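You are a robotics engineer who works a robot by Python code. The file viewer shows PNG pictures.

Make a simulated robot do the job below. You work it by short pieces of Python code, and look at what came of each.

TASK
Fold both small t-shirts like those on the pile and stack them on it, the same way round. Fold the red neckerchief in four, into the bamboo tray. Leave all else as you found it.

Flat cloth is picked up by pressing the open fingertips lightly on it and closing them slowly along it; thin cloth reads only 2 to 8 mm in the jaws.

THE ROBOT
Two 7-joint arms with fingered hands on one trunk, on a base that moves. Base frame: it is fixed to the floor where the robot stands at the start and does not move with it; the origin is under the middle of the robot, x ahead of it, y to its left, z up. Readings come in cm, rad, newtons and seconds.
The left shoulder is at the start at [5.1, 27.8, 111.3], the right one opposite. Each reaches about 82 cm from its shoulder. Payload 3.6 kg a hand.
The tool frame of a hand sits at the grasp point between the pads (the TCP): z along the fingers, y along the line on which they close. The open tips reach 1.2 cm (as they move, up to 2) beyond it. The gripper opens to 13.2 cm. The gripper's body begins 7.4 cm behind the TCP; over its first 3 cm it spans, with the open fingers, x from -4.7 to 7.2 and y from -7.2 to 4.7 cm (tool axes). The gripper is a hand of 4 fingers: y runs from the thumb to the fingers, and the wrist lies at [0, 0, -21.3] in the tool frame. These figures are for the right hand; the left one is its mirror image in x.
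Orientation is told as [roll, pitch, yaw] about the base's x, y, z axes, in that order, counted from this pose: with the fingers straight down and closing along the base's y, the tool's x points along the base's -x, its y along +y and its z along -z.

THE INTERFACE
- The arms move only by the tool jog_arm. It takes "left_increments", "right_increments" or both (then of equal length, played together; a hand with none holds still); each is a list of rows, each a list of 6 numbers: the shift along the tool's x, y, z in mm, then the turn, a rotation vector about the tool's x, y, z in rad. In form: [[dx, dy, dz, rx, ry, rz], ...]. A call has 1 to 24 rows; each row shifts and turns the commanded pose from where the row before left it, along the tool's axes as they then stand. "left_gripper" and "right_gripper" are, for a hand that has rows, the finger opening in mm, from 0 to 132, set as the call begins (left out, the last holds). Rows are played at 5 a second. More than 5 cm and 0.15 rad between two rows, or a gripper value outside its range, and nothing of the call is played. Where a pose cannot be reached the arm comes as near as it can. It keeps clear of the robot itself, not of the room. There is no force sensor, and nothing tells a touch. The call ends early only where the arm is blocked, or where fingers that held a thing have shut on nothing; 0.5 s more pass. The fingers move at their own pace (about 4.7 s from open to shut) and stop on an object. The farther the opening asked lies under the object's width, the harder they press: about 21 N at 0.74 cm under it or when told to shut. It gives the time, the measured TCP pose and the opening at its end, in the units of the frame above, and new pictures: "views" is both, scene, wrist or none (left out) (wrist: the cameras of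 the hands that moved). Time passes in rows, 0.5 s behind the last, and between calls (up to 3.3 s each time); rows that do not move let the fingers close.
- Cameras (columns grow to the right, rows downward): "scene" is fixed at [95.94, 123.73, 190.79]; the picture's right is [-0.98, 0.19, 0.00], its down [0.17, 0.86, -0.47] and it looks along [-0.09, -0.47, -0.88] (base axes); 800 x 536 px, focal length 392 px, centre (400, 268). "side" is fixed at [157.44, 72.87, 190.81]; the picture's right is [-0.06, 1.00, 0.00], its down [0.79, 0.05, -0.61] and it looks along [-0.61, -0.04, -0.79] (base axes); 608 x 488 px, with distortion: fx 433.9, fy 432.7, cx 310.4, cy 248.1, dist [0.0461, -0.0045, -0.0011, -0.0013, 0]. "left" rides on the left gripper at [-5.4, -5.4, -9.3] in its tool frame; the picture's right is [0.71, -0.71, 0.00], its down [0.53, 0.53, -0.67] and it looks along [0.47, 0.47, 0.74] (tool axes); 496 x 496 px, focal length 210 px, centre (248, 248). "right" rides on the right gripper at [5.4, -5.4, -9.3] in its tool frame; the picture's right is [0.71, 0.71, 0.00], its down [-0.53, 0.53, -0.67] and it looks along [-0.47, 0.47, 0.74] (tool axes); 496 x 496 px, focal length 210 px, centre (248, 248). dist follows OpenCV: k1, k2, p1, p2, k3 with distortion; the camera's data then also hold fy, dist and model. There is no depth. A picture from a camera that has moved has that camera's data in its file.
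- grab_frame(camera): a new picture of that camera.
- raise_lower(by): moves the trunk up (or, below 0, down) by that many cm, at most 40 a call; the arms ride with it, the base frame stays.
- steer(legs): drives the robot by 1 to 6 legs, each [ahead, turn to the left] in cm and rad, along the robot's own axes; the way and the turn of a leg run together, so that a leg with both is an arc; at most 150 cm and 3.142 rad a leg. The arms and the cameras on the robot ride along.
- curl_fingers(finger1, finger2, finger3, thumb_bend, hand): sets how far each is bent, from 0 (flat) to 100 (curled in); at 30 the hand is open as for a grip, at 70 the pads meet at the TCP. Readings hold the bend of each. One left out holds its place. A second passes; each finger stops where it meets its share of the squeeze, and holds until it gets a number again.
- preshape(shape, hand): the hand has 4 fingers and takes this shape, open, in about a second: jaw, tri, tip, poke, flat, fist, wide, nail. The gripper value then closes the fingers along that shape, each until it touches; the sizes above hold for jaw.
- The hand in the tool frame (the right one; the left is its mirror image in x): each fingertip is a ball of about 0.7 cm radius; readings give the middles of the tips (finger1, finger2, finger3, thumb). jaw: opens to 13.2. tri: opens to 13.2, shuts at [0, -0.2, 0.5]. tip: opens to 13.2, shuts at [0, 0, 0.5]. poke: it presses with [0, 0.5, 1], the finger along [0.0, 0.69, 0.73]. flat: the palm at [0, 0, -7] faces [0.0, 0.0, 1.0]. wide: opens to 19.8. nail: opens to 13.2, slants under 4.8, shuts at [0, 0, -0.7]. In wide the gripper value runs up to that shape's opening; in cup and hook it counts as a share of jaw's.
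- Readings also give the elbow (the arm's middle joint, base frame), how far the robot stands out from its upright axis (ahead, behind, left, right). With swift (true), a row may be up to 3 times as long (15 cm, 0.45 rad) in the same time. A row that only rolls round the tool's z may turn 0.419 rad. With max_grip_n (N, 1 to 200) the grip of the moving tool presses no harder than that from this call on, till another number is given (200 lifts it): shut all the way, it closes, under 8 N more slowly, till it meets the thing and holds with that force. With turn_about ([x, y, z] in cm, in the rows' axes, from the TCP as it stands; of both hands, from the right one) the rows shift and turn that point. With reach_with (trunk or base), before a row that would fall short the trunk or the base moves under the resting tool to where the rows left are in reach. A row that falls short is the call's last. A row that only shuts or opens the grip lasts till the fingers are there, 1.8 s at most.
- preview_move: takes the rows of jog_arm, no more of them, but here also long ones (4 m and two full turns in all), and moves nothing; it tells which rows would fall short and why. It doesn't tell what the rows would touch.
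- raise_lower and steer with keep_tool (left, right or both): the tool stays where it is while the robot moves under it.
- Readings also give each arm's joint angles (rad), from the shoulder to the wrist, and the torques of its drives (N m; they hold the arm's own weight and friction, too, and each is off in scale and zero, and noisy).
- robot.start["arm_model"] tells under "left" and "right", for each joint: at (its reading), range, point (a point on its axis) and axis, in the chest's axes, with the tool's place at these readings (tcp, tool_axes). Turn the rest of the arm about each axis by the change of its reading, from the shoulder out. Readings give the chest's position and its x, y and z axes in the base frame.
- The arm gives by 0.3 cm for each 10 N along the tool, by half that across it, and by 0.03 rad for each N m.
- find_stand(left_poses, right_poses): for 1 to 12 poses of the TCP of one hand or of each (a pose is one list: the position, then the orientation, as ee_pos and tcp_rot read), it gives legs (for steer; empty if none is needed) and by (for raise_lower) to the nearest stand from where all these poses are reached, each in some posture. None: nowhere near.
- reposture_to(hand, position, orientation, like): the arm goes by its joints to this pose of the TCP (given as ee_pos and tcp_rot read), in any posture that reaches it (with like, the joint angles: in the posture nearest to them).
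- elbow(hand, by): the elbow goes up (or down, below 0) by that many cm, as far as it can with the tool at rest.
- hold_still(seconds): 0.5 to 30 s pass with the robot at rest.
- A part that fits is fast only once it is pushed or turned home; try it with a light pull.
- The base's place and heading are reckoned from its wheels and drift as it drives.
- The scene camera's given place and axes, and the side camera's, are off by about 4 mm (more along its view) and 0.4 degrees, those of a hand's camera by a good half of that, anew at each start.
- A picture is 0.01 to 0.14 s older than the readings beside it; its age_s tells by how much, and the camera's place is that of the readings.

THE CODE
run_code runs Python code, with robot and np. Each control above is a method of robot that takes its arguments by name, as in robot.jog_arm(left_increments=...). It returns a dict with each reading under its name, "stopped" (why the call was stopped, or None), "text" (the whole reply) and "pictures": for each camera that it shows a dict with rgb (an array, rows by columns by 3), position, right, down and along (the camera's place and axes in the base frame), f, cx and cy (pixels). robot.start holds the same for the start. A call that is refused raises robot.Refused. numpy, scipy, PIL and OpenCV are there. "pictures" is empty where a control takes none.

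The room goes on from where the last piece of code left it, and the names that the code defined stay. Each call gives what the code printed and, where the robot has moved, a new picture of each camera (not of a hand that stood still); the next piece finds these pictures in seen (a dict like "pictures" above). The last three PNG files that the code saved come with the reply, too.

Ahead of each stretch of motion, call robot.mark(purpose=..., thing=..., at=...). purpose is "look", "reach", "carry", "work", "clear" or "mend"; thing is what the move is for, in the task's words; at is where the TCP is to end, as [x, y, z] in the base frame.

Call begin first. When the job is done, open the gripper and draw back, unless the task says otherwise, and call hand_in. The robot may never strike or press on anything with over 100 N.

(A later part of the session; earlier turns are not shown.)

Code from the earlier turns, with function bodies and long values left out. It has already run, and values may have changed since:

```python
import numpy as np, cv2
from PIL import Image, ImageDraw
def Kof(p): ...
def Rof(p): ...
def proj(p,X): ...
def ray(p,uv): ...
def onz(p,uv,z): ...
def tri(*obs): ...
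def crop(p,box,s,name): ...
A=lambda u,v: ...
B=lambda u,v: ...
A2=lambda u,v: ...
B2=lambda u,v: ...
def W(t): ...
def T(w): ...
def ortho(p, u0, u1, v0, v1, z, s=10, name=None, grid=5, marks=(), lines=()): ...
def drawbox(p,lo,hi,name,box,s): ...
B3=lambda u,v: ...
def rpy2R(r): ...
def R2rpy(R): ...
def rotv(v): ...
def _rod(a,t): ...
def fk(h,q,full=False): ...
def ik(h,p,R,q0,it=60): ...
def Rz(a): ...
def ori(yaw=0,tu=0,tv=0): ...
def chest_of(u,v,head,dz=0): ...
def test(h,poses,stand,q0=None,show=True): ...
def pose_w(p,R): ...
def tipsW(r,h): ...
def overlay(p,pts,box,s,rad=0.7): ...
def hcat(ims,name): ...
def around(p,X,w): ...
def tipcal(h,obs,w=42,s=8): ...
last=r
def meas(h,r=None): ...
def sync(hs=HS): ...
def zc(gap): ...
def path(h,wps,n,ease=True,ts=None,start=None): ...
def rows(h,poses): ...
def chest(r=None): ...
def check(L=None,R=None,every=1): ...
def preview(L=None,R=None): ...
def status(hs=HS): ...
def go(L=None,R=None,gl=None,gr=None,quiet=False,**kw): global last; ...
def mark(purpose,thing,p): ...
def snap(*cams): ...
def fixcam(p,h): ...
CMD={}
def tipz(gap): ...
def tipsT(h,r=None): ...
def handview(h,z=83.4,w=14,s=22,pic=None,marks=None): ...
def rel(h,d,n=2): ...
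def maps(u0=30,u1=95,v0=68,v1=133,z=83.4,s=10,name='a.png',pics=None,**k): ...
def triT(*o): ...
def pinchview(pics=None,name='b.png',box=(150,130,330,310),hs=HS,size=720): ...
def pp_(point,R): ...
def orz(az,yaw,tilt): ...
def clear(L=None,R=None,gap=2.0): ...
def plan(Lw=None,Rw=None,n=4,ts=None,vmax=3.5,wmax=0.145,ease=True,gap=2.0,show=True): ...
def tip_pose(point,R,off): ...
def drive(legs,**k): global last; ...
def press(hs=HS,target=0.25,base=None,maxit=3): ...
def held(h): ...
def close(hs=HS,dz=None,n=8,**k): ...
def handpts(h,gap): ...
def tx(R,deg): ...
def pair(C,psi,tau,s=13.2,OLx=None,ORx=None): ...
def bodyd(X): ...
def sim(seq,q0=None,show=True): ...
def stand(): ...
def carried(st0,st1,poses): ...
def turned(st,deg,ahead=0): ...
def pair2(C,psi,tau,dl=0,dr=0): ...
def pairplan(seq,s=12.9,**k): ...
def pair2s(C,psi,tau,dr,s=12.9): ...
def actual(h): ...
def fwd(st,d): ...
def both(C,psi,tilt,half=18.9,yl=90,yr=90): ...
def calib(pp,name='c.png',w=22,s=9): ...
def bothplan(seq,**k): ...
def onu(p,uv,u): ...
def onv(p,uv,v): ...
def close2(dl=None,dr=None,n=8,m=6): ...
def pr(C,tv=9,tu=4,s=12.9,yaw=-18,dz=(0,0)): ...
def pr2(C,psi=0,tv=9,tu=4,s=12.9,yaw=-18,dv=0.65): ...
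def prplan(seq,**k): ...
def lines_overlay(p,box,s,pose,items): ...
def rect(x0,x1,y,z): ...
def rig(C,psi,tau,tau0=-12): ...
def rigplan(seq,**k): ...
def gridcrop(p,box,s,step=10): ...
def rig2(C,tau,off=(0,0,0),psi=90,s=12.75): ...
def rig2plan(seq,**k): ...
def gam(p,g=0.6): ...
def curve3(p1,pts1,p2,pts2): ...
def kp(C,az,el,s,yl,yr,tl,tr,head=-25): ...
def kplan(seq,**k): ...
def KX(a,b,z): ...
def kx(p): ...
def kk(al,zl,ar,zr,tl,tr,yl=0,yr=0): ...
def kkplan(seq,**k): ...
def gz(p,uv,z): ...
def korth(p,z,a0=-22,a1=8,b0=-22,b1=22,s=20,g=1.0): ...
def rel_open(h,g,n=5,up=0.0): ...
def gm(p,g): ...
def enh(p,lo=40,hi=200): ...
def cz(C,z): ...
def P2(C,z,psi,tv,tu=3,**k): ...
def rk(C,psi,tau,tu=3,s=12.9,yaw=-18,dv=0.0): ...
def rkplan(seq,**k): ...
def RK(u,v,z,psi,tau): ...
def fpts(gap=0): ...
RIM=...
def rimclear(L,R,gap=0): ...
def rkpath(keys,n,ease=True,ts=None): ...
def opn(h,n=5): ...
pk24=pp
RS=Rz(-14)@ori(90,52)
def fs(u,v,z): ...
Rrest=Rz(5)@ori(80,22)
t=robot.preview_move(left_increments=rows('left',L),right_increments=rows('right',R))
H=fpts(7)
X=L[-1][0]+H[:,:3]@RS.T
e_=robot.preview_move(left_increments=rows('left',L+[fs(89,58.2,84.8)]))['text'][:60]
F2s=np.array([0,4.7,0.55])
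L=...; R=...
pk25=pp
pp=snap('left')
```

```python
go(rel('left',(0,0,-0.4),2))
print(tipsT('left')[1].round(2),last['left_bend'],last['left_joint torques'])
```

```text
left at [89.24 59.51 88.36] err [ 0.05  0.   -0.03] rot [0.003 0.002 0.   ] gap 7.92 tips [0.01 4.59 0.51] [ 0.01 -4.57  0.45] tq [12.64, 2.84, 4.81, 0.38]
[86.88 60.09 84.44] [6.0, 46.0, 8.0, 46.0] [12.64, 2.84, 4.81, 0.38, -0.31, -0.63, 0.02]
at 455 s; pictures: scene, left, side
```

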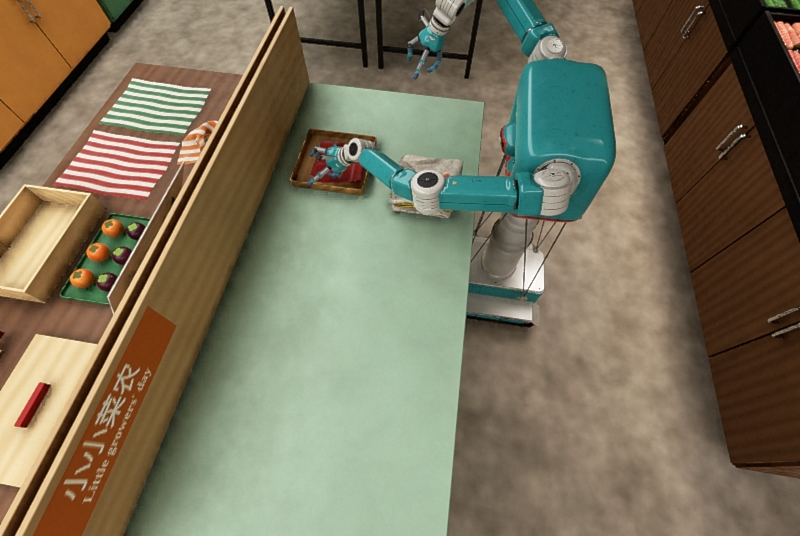

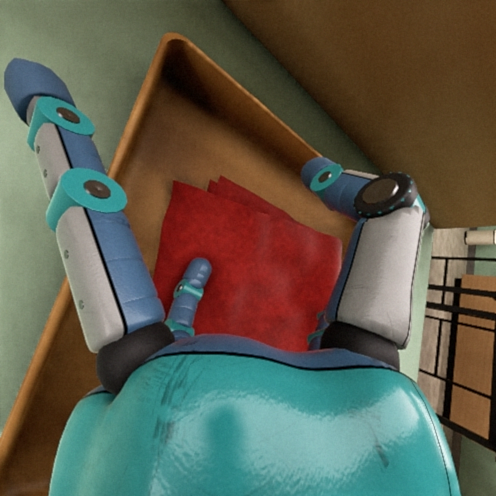

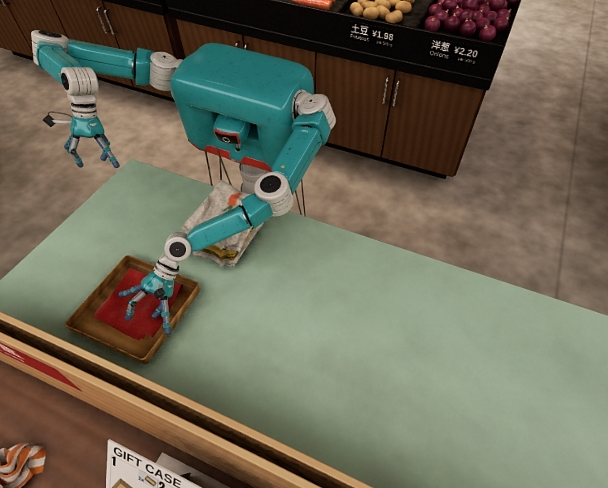

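```python
pp=snap('left','scene','side'); pl=fixcam(pp['left'],'left'); pl24=fixcam(pk24['left'],'left')
X=W(tipsT('left'))
hcat([overlay(pp['side'],X,around(pp['side'],X[1],22),10),overlay(pp['scene'],X,around(pp['scene'],X[1],22),10),gridcrop(gm(pp['left'],.6),(150,165,250,345),4.5,10)],'g.png')
print(triT((pl,(174,180)),(pl24,(219.5,55.5))),triT((pl,(220.5,175.5)),(pl24,(262,47.5))),triT((pl,(174,180)),(pp['side'],(153,337))),triT((pl,(220.5,175.5)),(pp['side'],(138.7,340))))
```

```text
(array([91.81, 63.66, 84.41]), [0.07, 0.07]) (array([94.21, 60.46, 83.53]), [0.01, 0.01]) (array([91.73, 63.74, 84.68]), [0.07, 0.07]) (array([93.8 , 60.73, 84.36]), [0.01, 0.01])
at 455 s; pictures: g.png
```

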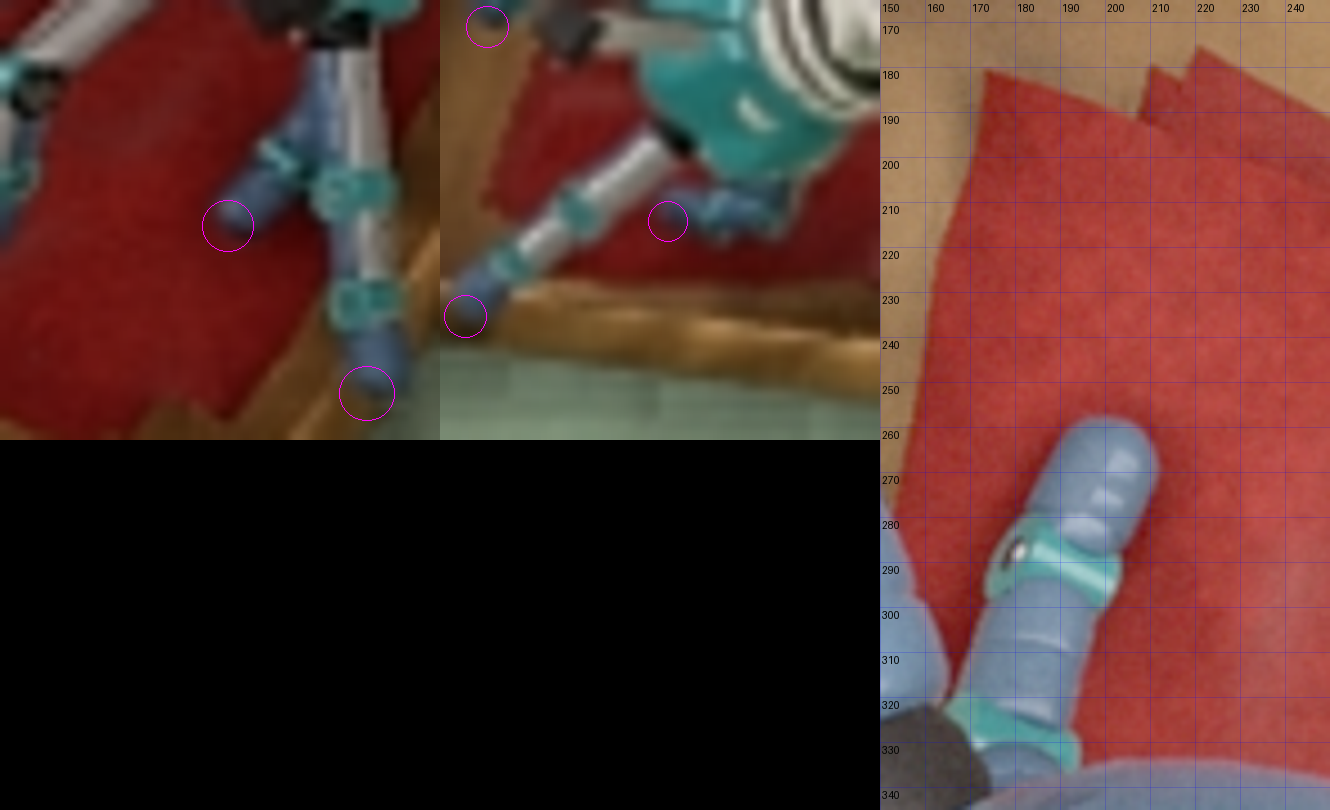

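```python
go(rel('left',(0,0,-0.32),2))
print(tipsT('left')[1].round(2),last['left_bend'],last['left_joint torques'])
```

```text
left at [89.27 59.49 88.12] err [ 0.08 -0.01  0.05] rot [0.003 0.003 0.   ] gap 7.85 tips [0.01 4.59 0.51] [ 0.01 -4.57  0.45] tq [12.59, 2.88, 4.66, 0.66]
[86.9  60.08 84.2 ] [6.0, 46.0, 8.0, 46.0] [12.59, 2.88, 4.66, 0.66, -0.25, -0.42, -0.01]
at 456 s; pictures: scene, side
```

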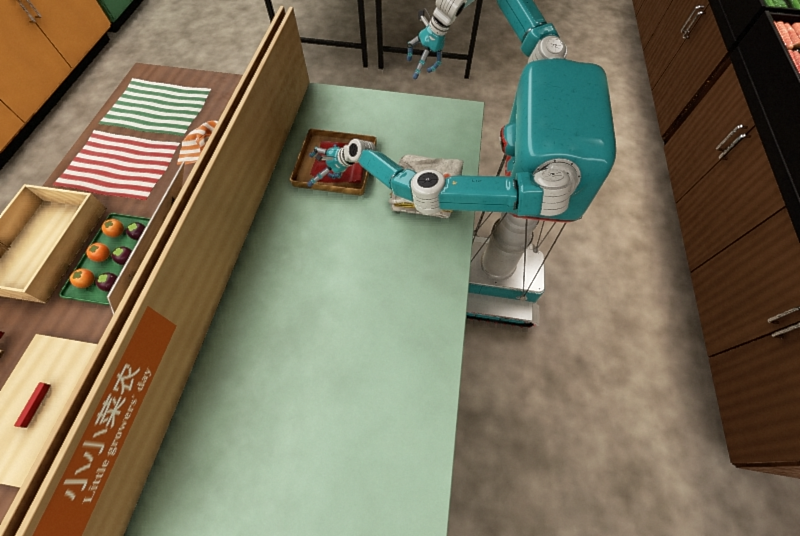

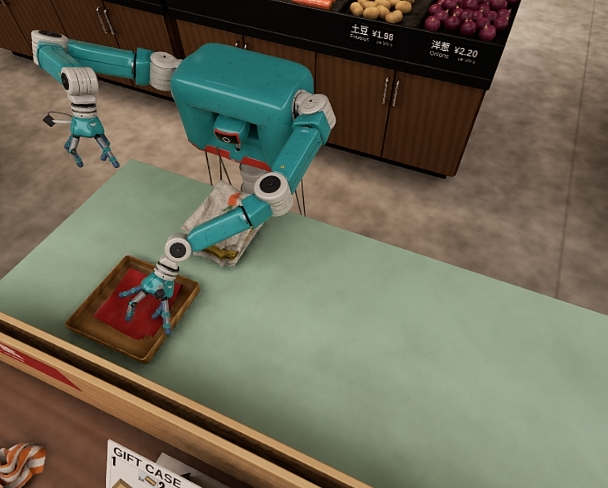

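```python
p,Rm=CMD['left']
L=[(p+np.array([1.8*x,-1.6*x,-0.14]),Rm) for x in (0.05,0.28,0.55,0.82,1.0)]
mark('mend','red neckerchief',L[-1][0])
go(L)
print(tipsT('left')[1].round(2),last['left_bend'],last['left_joint torques'])
pp=snap('left','scene','side','right'); pk26=pp; pl=fixcam(pp['left'],'left')
hcat([ortho(gm(pl,.7),70,102,38,70,84.0,18),ortho(gm(pp['scene'],.7),70,102,38,70,84.3,18),ortho(gm(pp['side'],.8),70,102,38,70,84.3,18)],'o.png')
```

```text
left at [90.99 57.94 88.08] err [0.   0.04 0.15] rot [0.003 0.003 0.   ] gap 7.81 tips [0.05 4.49 0.57] [ 0.01 -4.57  0.45] tq [11.29, 1.72, 3.35, 0.74]
[88.72 58.47 84.2 ] [6.0, 47.0, 8.0, 46.0] [11.29, 1.72, 3.35, 0.74, 0.08, -0.46, -0.04]
at 458 s; pictures: scene, left, side, o.png
```

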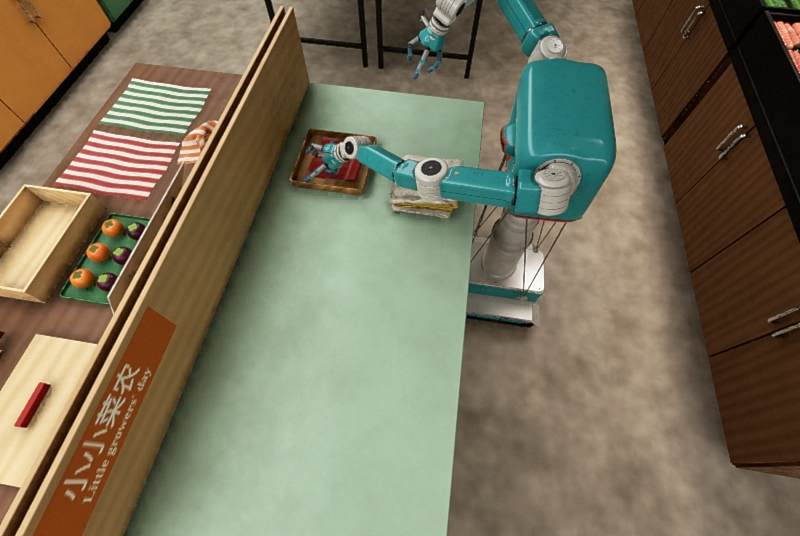

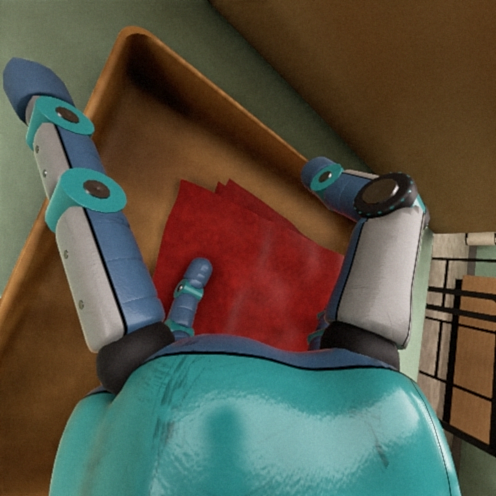

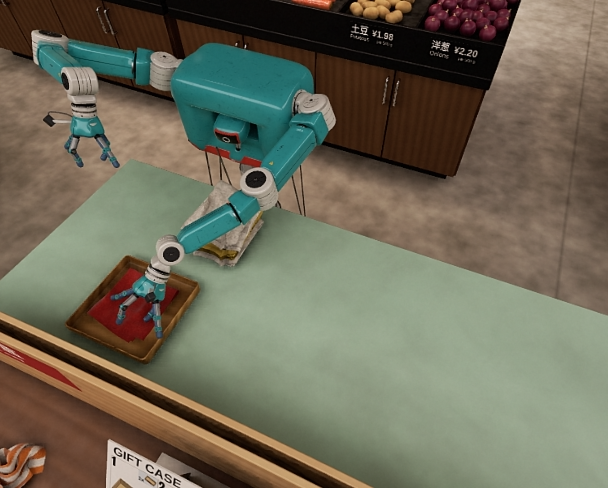

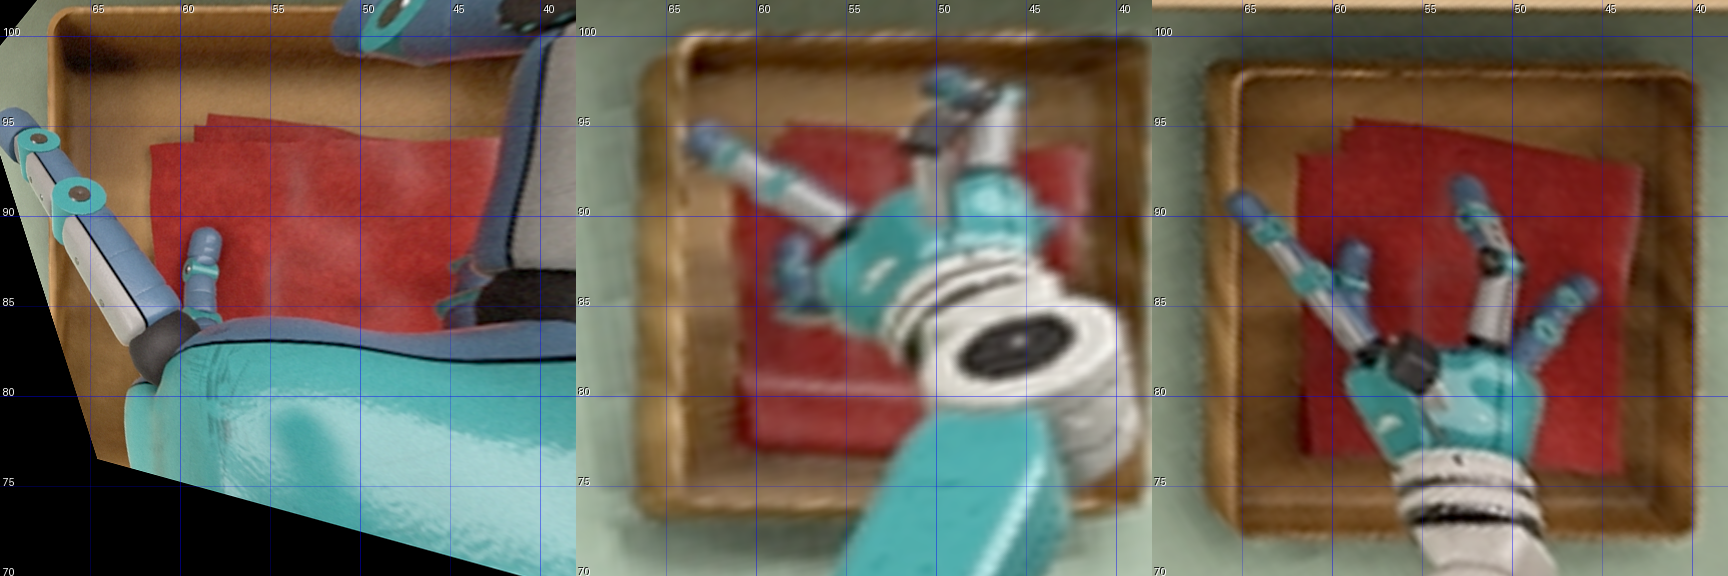

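```python
hcat([ortho(gm(pl,.6),84,98,52,66,83.9,60,grid=1),gridcrop(gm(pp['left'],.6),(140,165,260,345),4.66,10)],'o.png')
for z in (83.6,84.0,84.4): print(z,[gz(pl,uv,z).round(1)[:2] for uv in ((181,179),(218.5,182),(230,178),(215.5,192))])
print(tipsT('left')[1], 'tip px',proj(pl,W(tipsT('left')))[1])
for tilt,g in ((56,8),(60,10),(64,10),(66,12)):
    Rt=Rz(-14)@ori(90,tilt); off=np.array([0,g/2+0.6,0.5])
    ps=[tip_pose((91.8,61.2,86),Rt,off),tip_pose((93.6,60,83.8),Rt,off)]
    sim([(stand(),CMD['left'],None),(stand(),ps[1],None)]) if False else None
    c,Rc=chest(); q,e=ik('left',Rc.T@(ps[1][0]-c),Rc.T@ps[1][1],np.array(last['left_joint angles'])); print(tilt,g,q.round(2),round(e,2))
    H=fpts(g); X=ps[1][0]+H[:,:3]@Rt.T; print(np.sort(X[:,2]-H[:,3])[:5].round(2))
```

```text
83.6 [array([94.1, 61.6]), array([95.2, 59. ]), array([96. , 58.3]), array([94.4, 59. ])]
84.0 [array([93.9, 61.7]), array([95. , 59.2]), array([95.8, 58.4]), array([94.2, 59.2])]
84.4 [array([93.8, 61.8]), array([94.8, 59.3]), array([95.5, 58.6]), array([94. , 59.3])]
[88.71720928 58.46621812 84.19910512] tip px [203.62969632 267.74694165]
56 8 [ 1.47  0.02 -1.57  0.06 -1.45  0.37  0.14] 3.69
[83.06 83.33 83.6  83.87 85.32]
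60 10 [ 1.48  0.03 -1.65  0.08 -1.44  0.29  0.22] 2.78
[83.06 83.42 83.77 84.13 85.63]
64 10 [ 1.46  0.08 -1.44  0.19 -1.97  0.24  0.54] 1.45
[83.06 83.35 83.64 83.93 85.34]
66 12 [ 1.46  0.08 -1.45  0.19 -2.04  0.21  0.6 ] 1.3
[83.05 83.48 83.91 84.33 85.83]
at 458 s; pictures: o.png
```

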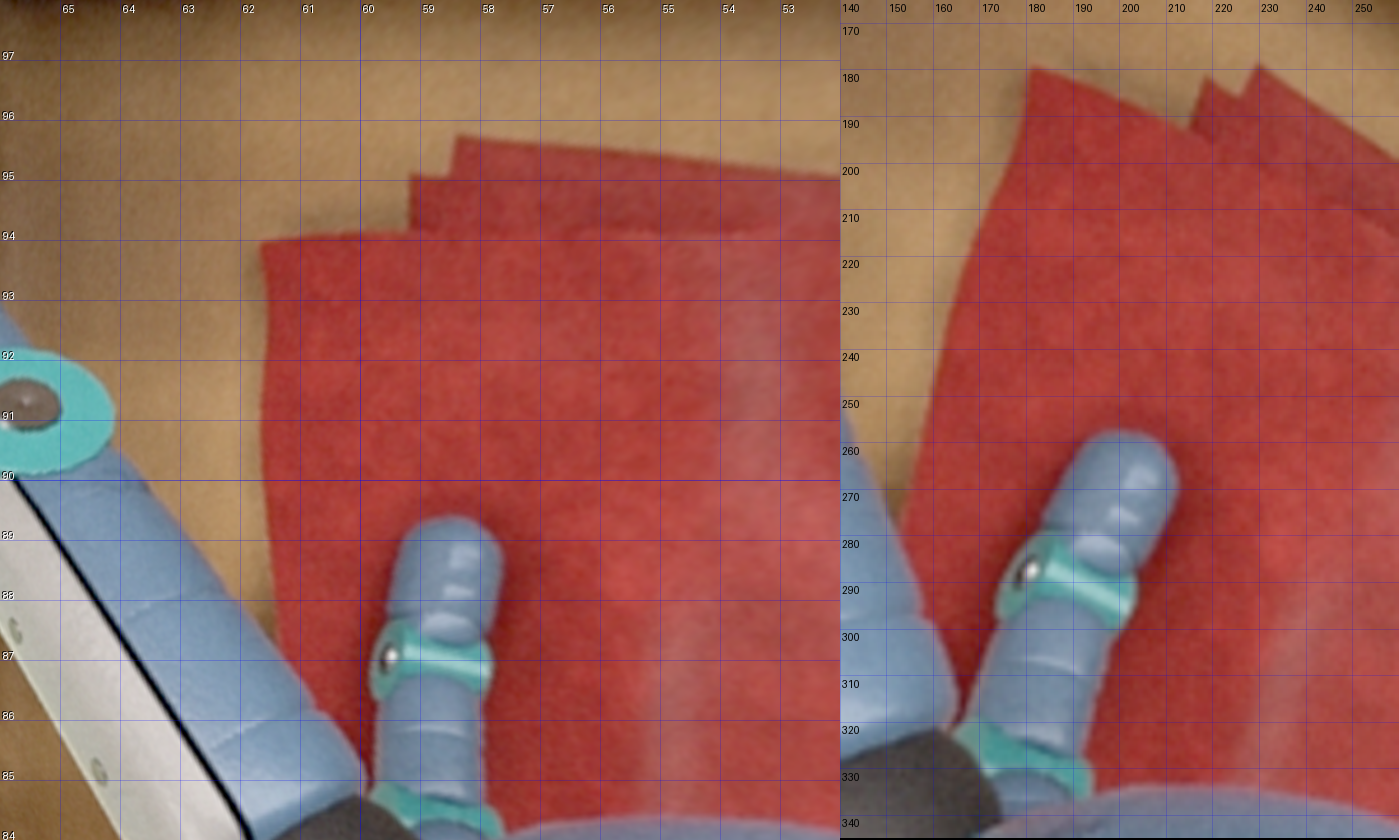

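```python
pr24=fixcam(pk24['right'],'right')
print('top far right',triT((pl24,(390,123)),(pr24,(171,130))),triT((pr24,(171,130)),(pk24['side'],(93.5,316.5))))
RS2=Rz(-19)@ori(90,62); F2t=np.array([0,6.1,0.3])
def fs2(u,v,z): return tip_pose((u,v,z),RS2,F2t)
c,Rc=chest()
for P_ in ((89.3,61.2,85),(91,60.2,83.8)):
    p_,R_=fs2(*P_); q,e=ik('left',Rc.T@(p_-c),Rc.T@R_,np.array(last['left_joint angles'])); print(q.round(2),round(e,2))
print(last['left_joint angles'])
def tipoff(g): return np.array([0,g/2+0.6,0.5-0.2*(g-8)/3])
n=9; L=[]
for i in range(n):
    x=(i+1)/n; s_=3*x*x-2*x**3
    Rm=Rz(-14-5*s_)@ori(90,52+10*s_); g=min(11,8+2.8*0.2*max(0,i-0.3))
    P_=np.array([88.6,58.5,84.1])*(1-s_)+np.array([89.3,61.2,84.9])*s_+[0,0,1.8*np.sin(np.pi*x**0.7)]
    L.append(tip_pose(P_,Rm,tipoff(g)))
check(L); clear(L,None,11)
H=fpts(11); X=np.array([p+H[:,:3]@Rm.T for p,Rm in L[-3:]+[fs2(91,60.2,83.8)]]); print('rim',(np.linalg.norm(X[:,:,None]-RIM[None,None],axis=-1).min(-1)-H[:,3]-0.4).min().round(2),'max u',X[...,0].max().round(1))
print(robot.preview_move(left_increments=rows('left',L+[fs2(91,60.2,83.8)]))['text'][:80])
q,e=ik('left',Rc.T@(fs2(91,60.2,83.8)[0]-c),Rc.T@RS2,np.array(last['left_joint angles'])); pts=fk('left',q,True)[2]; print([ (c+Rc@pts[i]).round(1) for i in (3,4,5)])
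```

```text
top far right (array([93.88, 45.34, 84.28]), [0.11, 0.11]) (array([93.14, 45.26, 84.73]), [0.25, 0.25])
[ 1.42  0.38 -1.37  0.76 -2.36  0.41  0.87] 0.01
[ 1.43  0.19 -1.31  0.4  -2.02  0.31  0.43] 0.02
[1.464, 0.222, -1.332, 0.559, -2.142, 0.59, 0.672]
left ik err max 0.02 qmin [ 1.4   0.22 -1.34  0.55 -2.37  0.42  0.66] qmax [ 1.48  0.37 -1.33  0.76 -2.13  0.59  0.84] step 1.3 cm 0.032 rad
left tips>table 0.54  rest>table 1.65 (row 0 pt 14) pile 5.3 tray -1.0
rim 3.16 max u 96.6
every row is in reach
left fingertips at the last pose, as now bent (base frame)
[array([ 49.2,  75.4, 105.4]), array([ 58.5,  74. , 103.3]), array([75.7, 65.5, 99.3])]
at 458 s; pictures: scene, side
```

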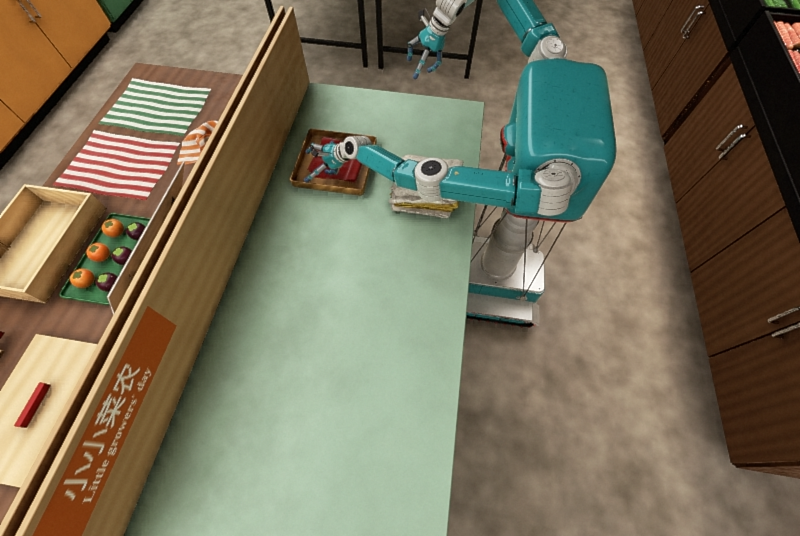

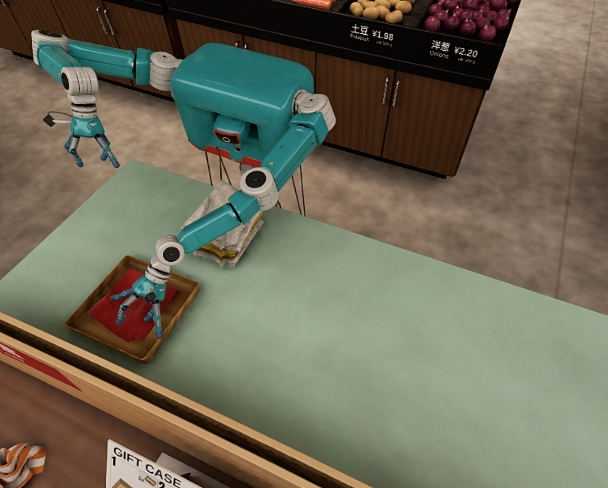

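```python
mark('mend','red neckerchief',fs2(89.3,61.2,84.9)[0])
p,Rm=CMD['left']
go([(p+[-0.05,0.05,1.0],Rm),(p+[-0.1,0.4,2.2],Rm)],quiet=True)
n=7; L=[]
for i in range(n):
    x=(i+1)/n; s_=0.5*x+0.5*(3*x*x-2*x**3)
    Rm=Rz(-14-5*s_)@ori(90,52+10*s_); g=min(11,8+2.8*0.2*(i+2))
    P_=np.array([88.5,58.9,86.3])*(1-s_)+np.array([89.3,61.2,84.8])*s_+[0,0,0.7*np.sin(np.pi*x)]
    L.append(tip_pose(P_,Rm,tipoff(g)))
go(L,gl=110)
print(tipsT('left').round(2),last['left_joint torques'])
pp=snap('left','scene','side'); pk27=pp; pl=fixcam(pp['left'],'left')
X=W(tipsT('left'))
im_=ortho(gm(pl,.6),84,98,52,66,83.9,60,grid=1); dr=ImageDraw.Draw(im_); t_=tipsT('left')[1]; x_,y_=(66-t_[1])*60,(98-t_[0])*60; dr.ellipse([x_-39,y_-39,x_+39,y_+39],outline='yellow')
hcat([im_,overlay(pp['side'],X,around(pp['side'],X[1],30),10)],'o.png')
```

```text
left at [91.81 60.31 90.3 ] err [ 0.05 -0.04 -0.03] rot [ 0.003  0.001 -0.002] gap 10.76 tips [0.03 6.11 0.56] [ 0.03 -6.18  0.51] tq [12.62, 3.37, 5.07, 0.96]
[[94.23 69.57 90.75]
 [89.55 61.08 84.65]
 [88.26 51.73 90.6 ]
 [94.97 59.18 95.51]] [12.62, 3.37, 5.07, 0.96, -0.26, -0.57, -0.04]
at 460 s; pictures: scene, left, side, o.png
```

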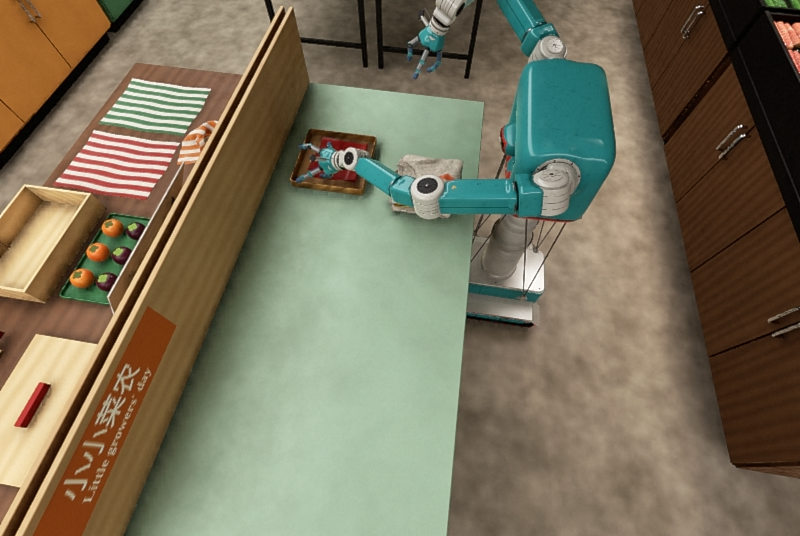

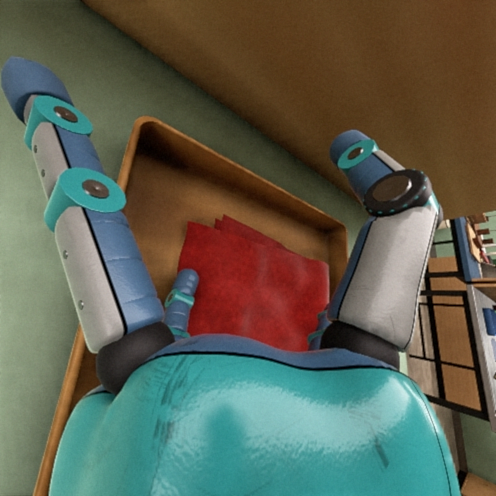

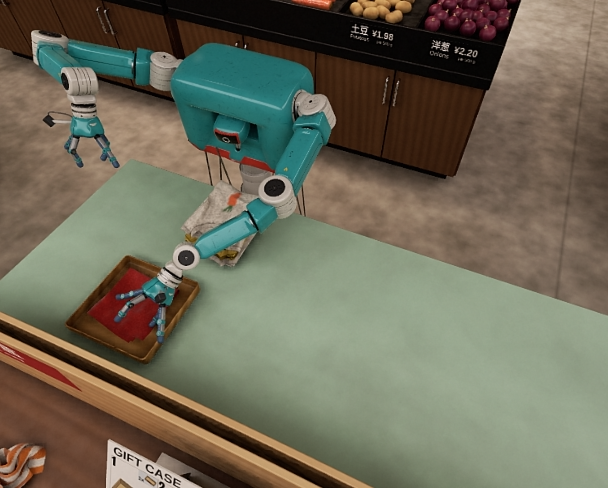

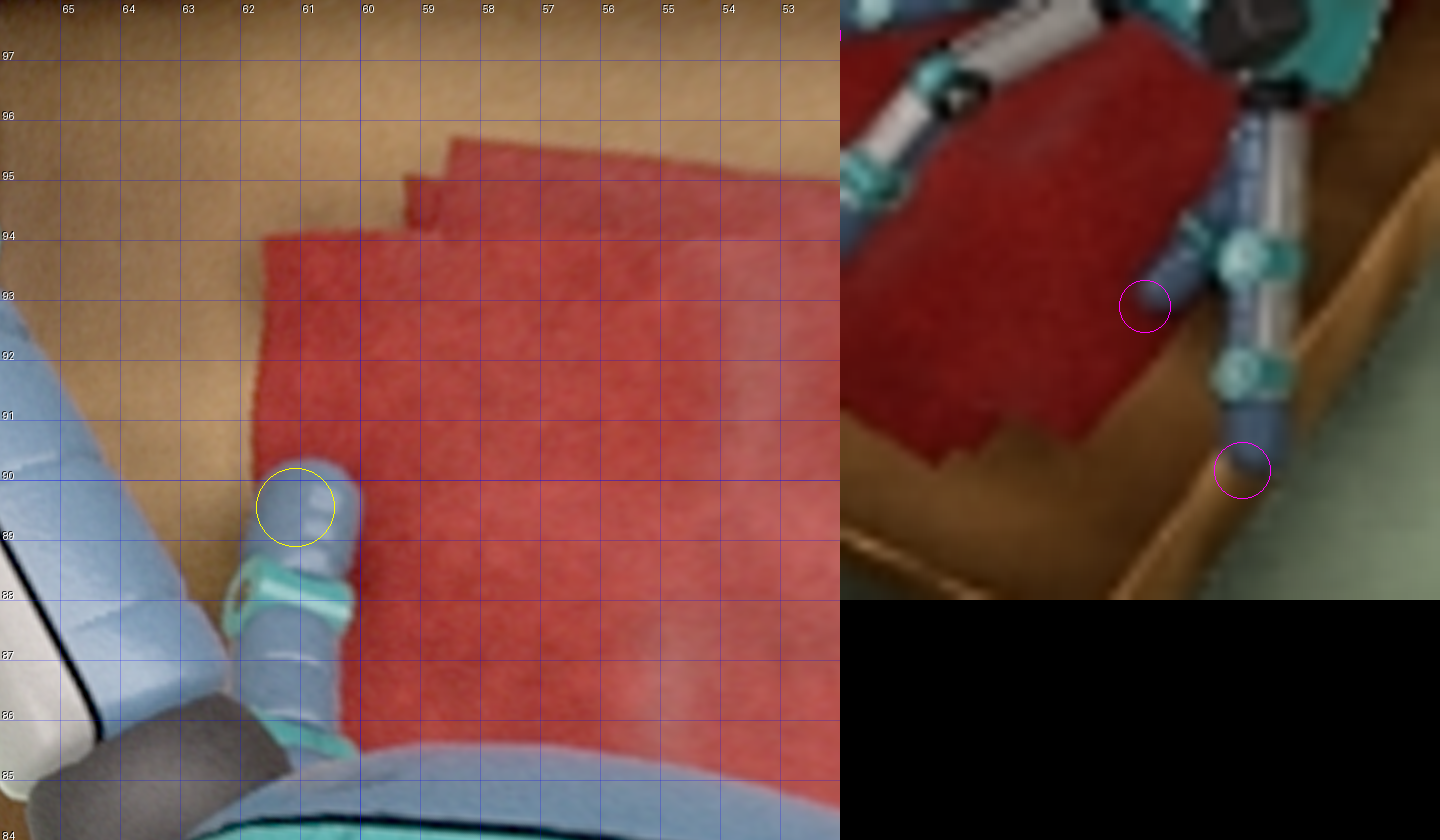

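```python
go(rel('left',(-0.1,0.1,-0.8),3))
print(tipsT('left')[1].round(2),last['left_bend'],last['left_joint torques'])
```

```text
left at [91.76 60.5  89.56] err [0.11 0.05 0.03] rot [ 0.003  0.002 -0.002] gap 10.69 tips [-0.08  5.95  0.56] [ 0.03 -6.18  0.51] tq [12.2, 2.97, 4.25, 1.07]
[89.6  61.34 84.05] [6.0, 38.0, 7.0, 37.0] [12.2, 2.97, 4.25, 1.07, 0.04, -0.3, -0.13]
at 461 s; pictures: scene, left, side
```

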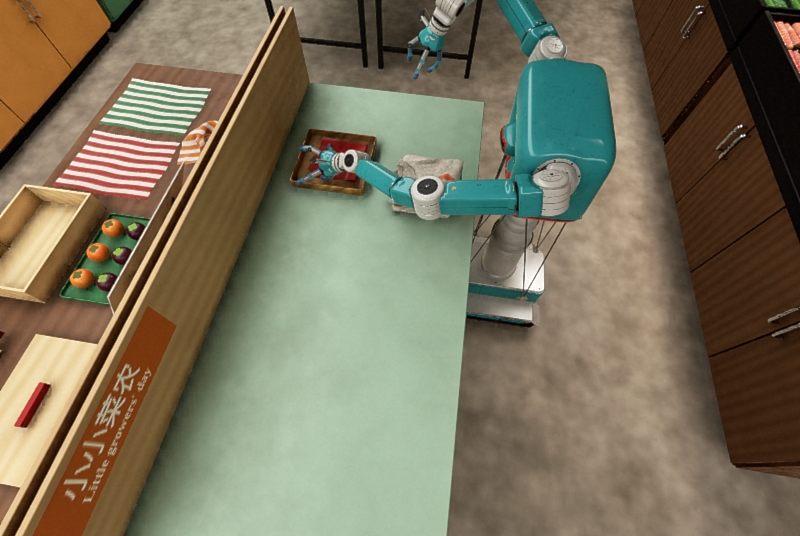

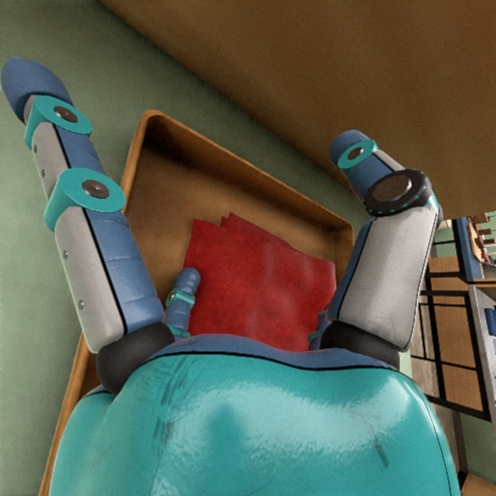

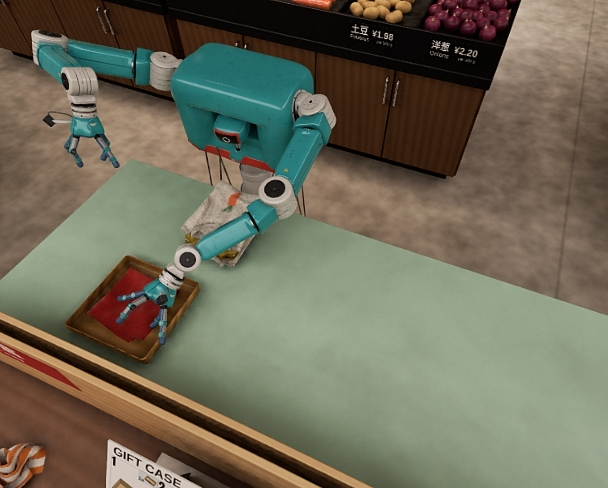

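```python
p,Rm=CMD['left']
L=[(p+np.array([1.5*x,-1.2*x,-0.04]),Rm) for x in (0.15,0.45,0.78,1.0)]
mark('mend','red neckerchief',L[-1][0])
go(L)
print(tipsT('left')[1].round(2),last['left_bend'],last['left_joint torques'])
pp=snap('left','scene','side'); pk28=pp; pl=fixcam(pp['left'],'left')
hcat([ortho(gm(pl,.6),84,98,52,66,83.9,41,grid=1),ortho(gm(pl,.7),70,102,38,70,84.0,18),ortho(gm(pp['side'],.8),70,102,38,70,84.3,18)],'o.png')
```

```text
left at [93.22 59.31 89.64] err [0.07 0.06 0.15] rot [ 0.004  0.002 -0.002] gap 10.87 tips [-0.08  5.95  0.56] [ 0.03 -6.18  0.51] tq [11.46, 1.97, 3.08, 0.51]
[91.07 60.16 84.13] [6.0, 38.0, 7.0, 37.0] [11.46, 1.97, 3.08, 0.51, 0.08, -0.29, -0.08]
at 462 s; pictures: scene, left, side, o.png
```

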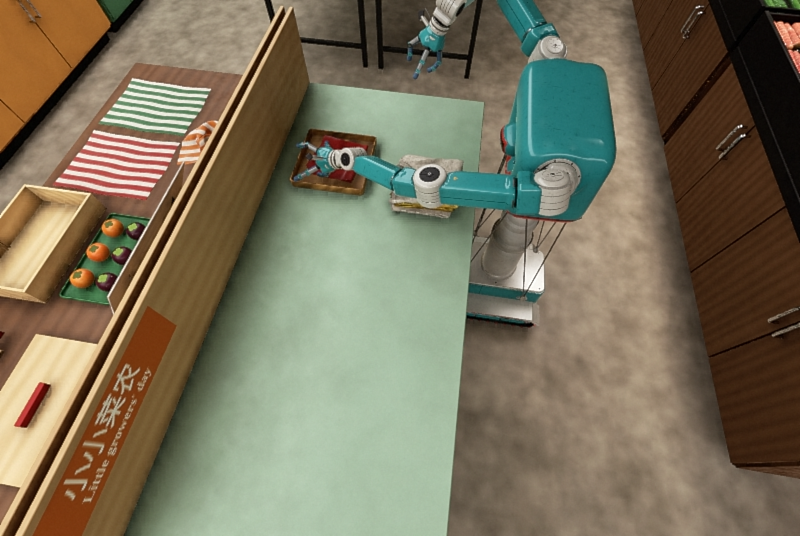

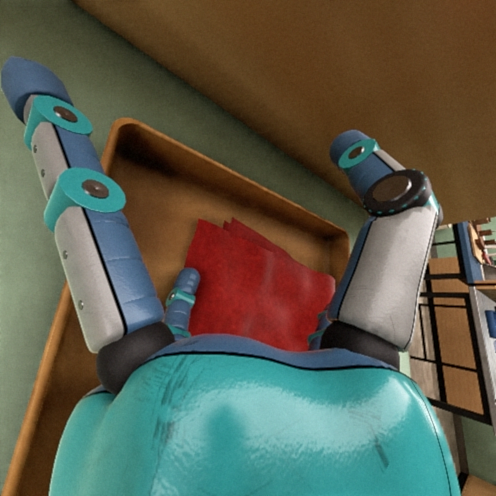

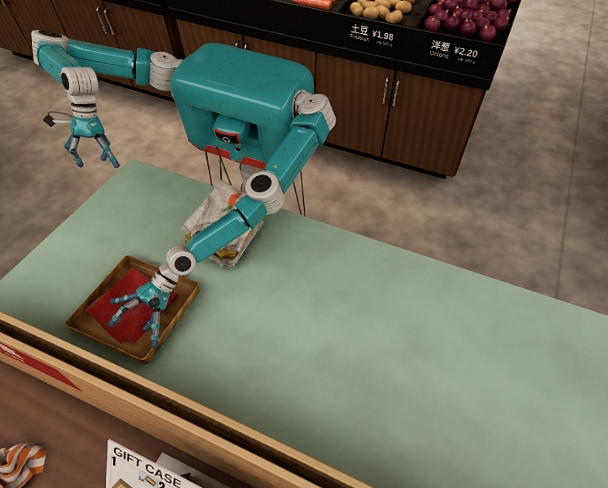

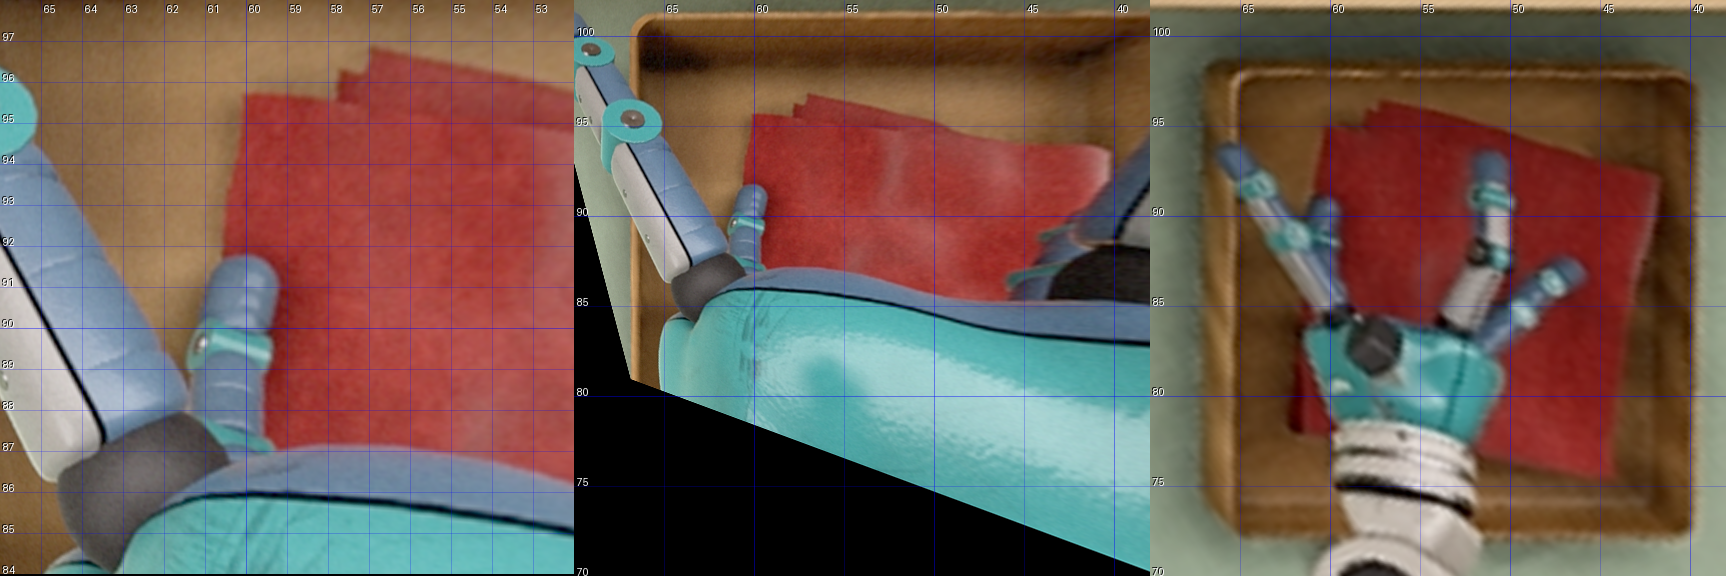

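```python
p,Rm=CMD['left']
L=[(p+np.array([0.15*x,-1.25*x,0.05*x]),Rm) for x in (0.25,0.65,1.0)]
mark('mend','red neckerchief',L[-1][0])
go(L)
print(tipsT('left')[1].round(2),last['left_bend'],last['left_joint torques'])
pp=snap('left','scene','side','right'); pk29=pp; pl=fixcam(pp['left'],'left')
hcat([ortho(gm(pl,.6),84,98,52,66,83.9,41,grid=1),ortho(gm(pl,.7),70,102,38,70,84.0,18),ortho(gm(pp['side'],.8),70,102,38,70,84.3,18)],'o.png')
hcat([gridcrop(gm(pp['side'],.8),(50,240,210,370),5.5,10),gridcrop(gm(pp['right'],.6),(30,45,200,200),4.6,10)],'g2.png')
```

```text
left at [93.44 58.09 89.78] err [0.13 0.09 0.24] rot [ 0.008  0.001 -0.002] gap 10.91 tips [0.01 6.17 0.47] [ 0.03 -6.18  0.51] tq [10.68, 2.14, 2.08, 1.26]
[91.09 58.93 84.12] [5.0, 37.0, 7.0, 37.0] [10.68, 2.14, 2.08, 1.26, 0.08, -0.24, 0.01]
at 463 s; pictures: scene, left, side, o.png, g2.png
```

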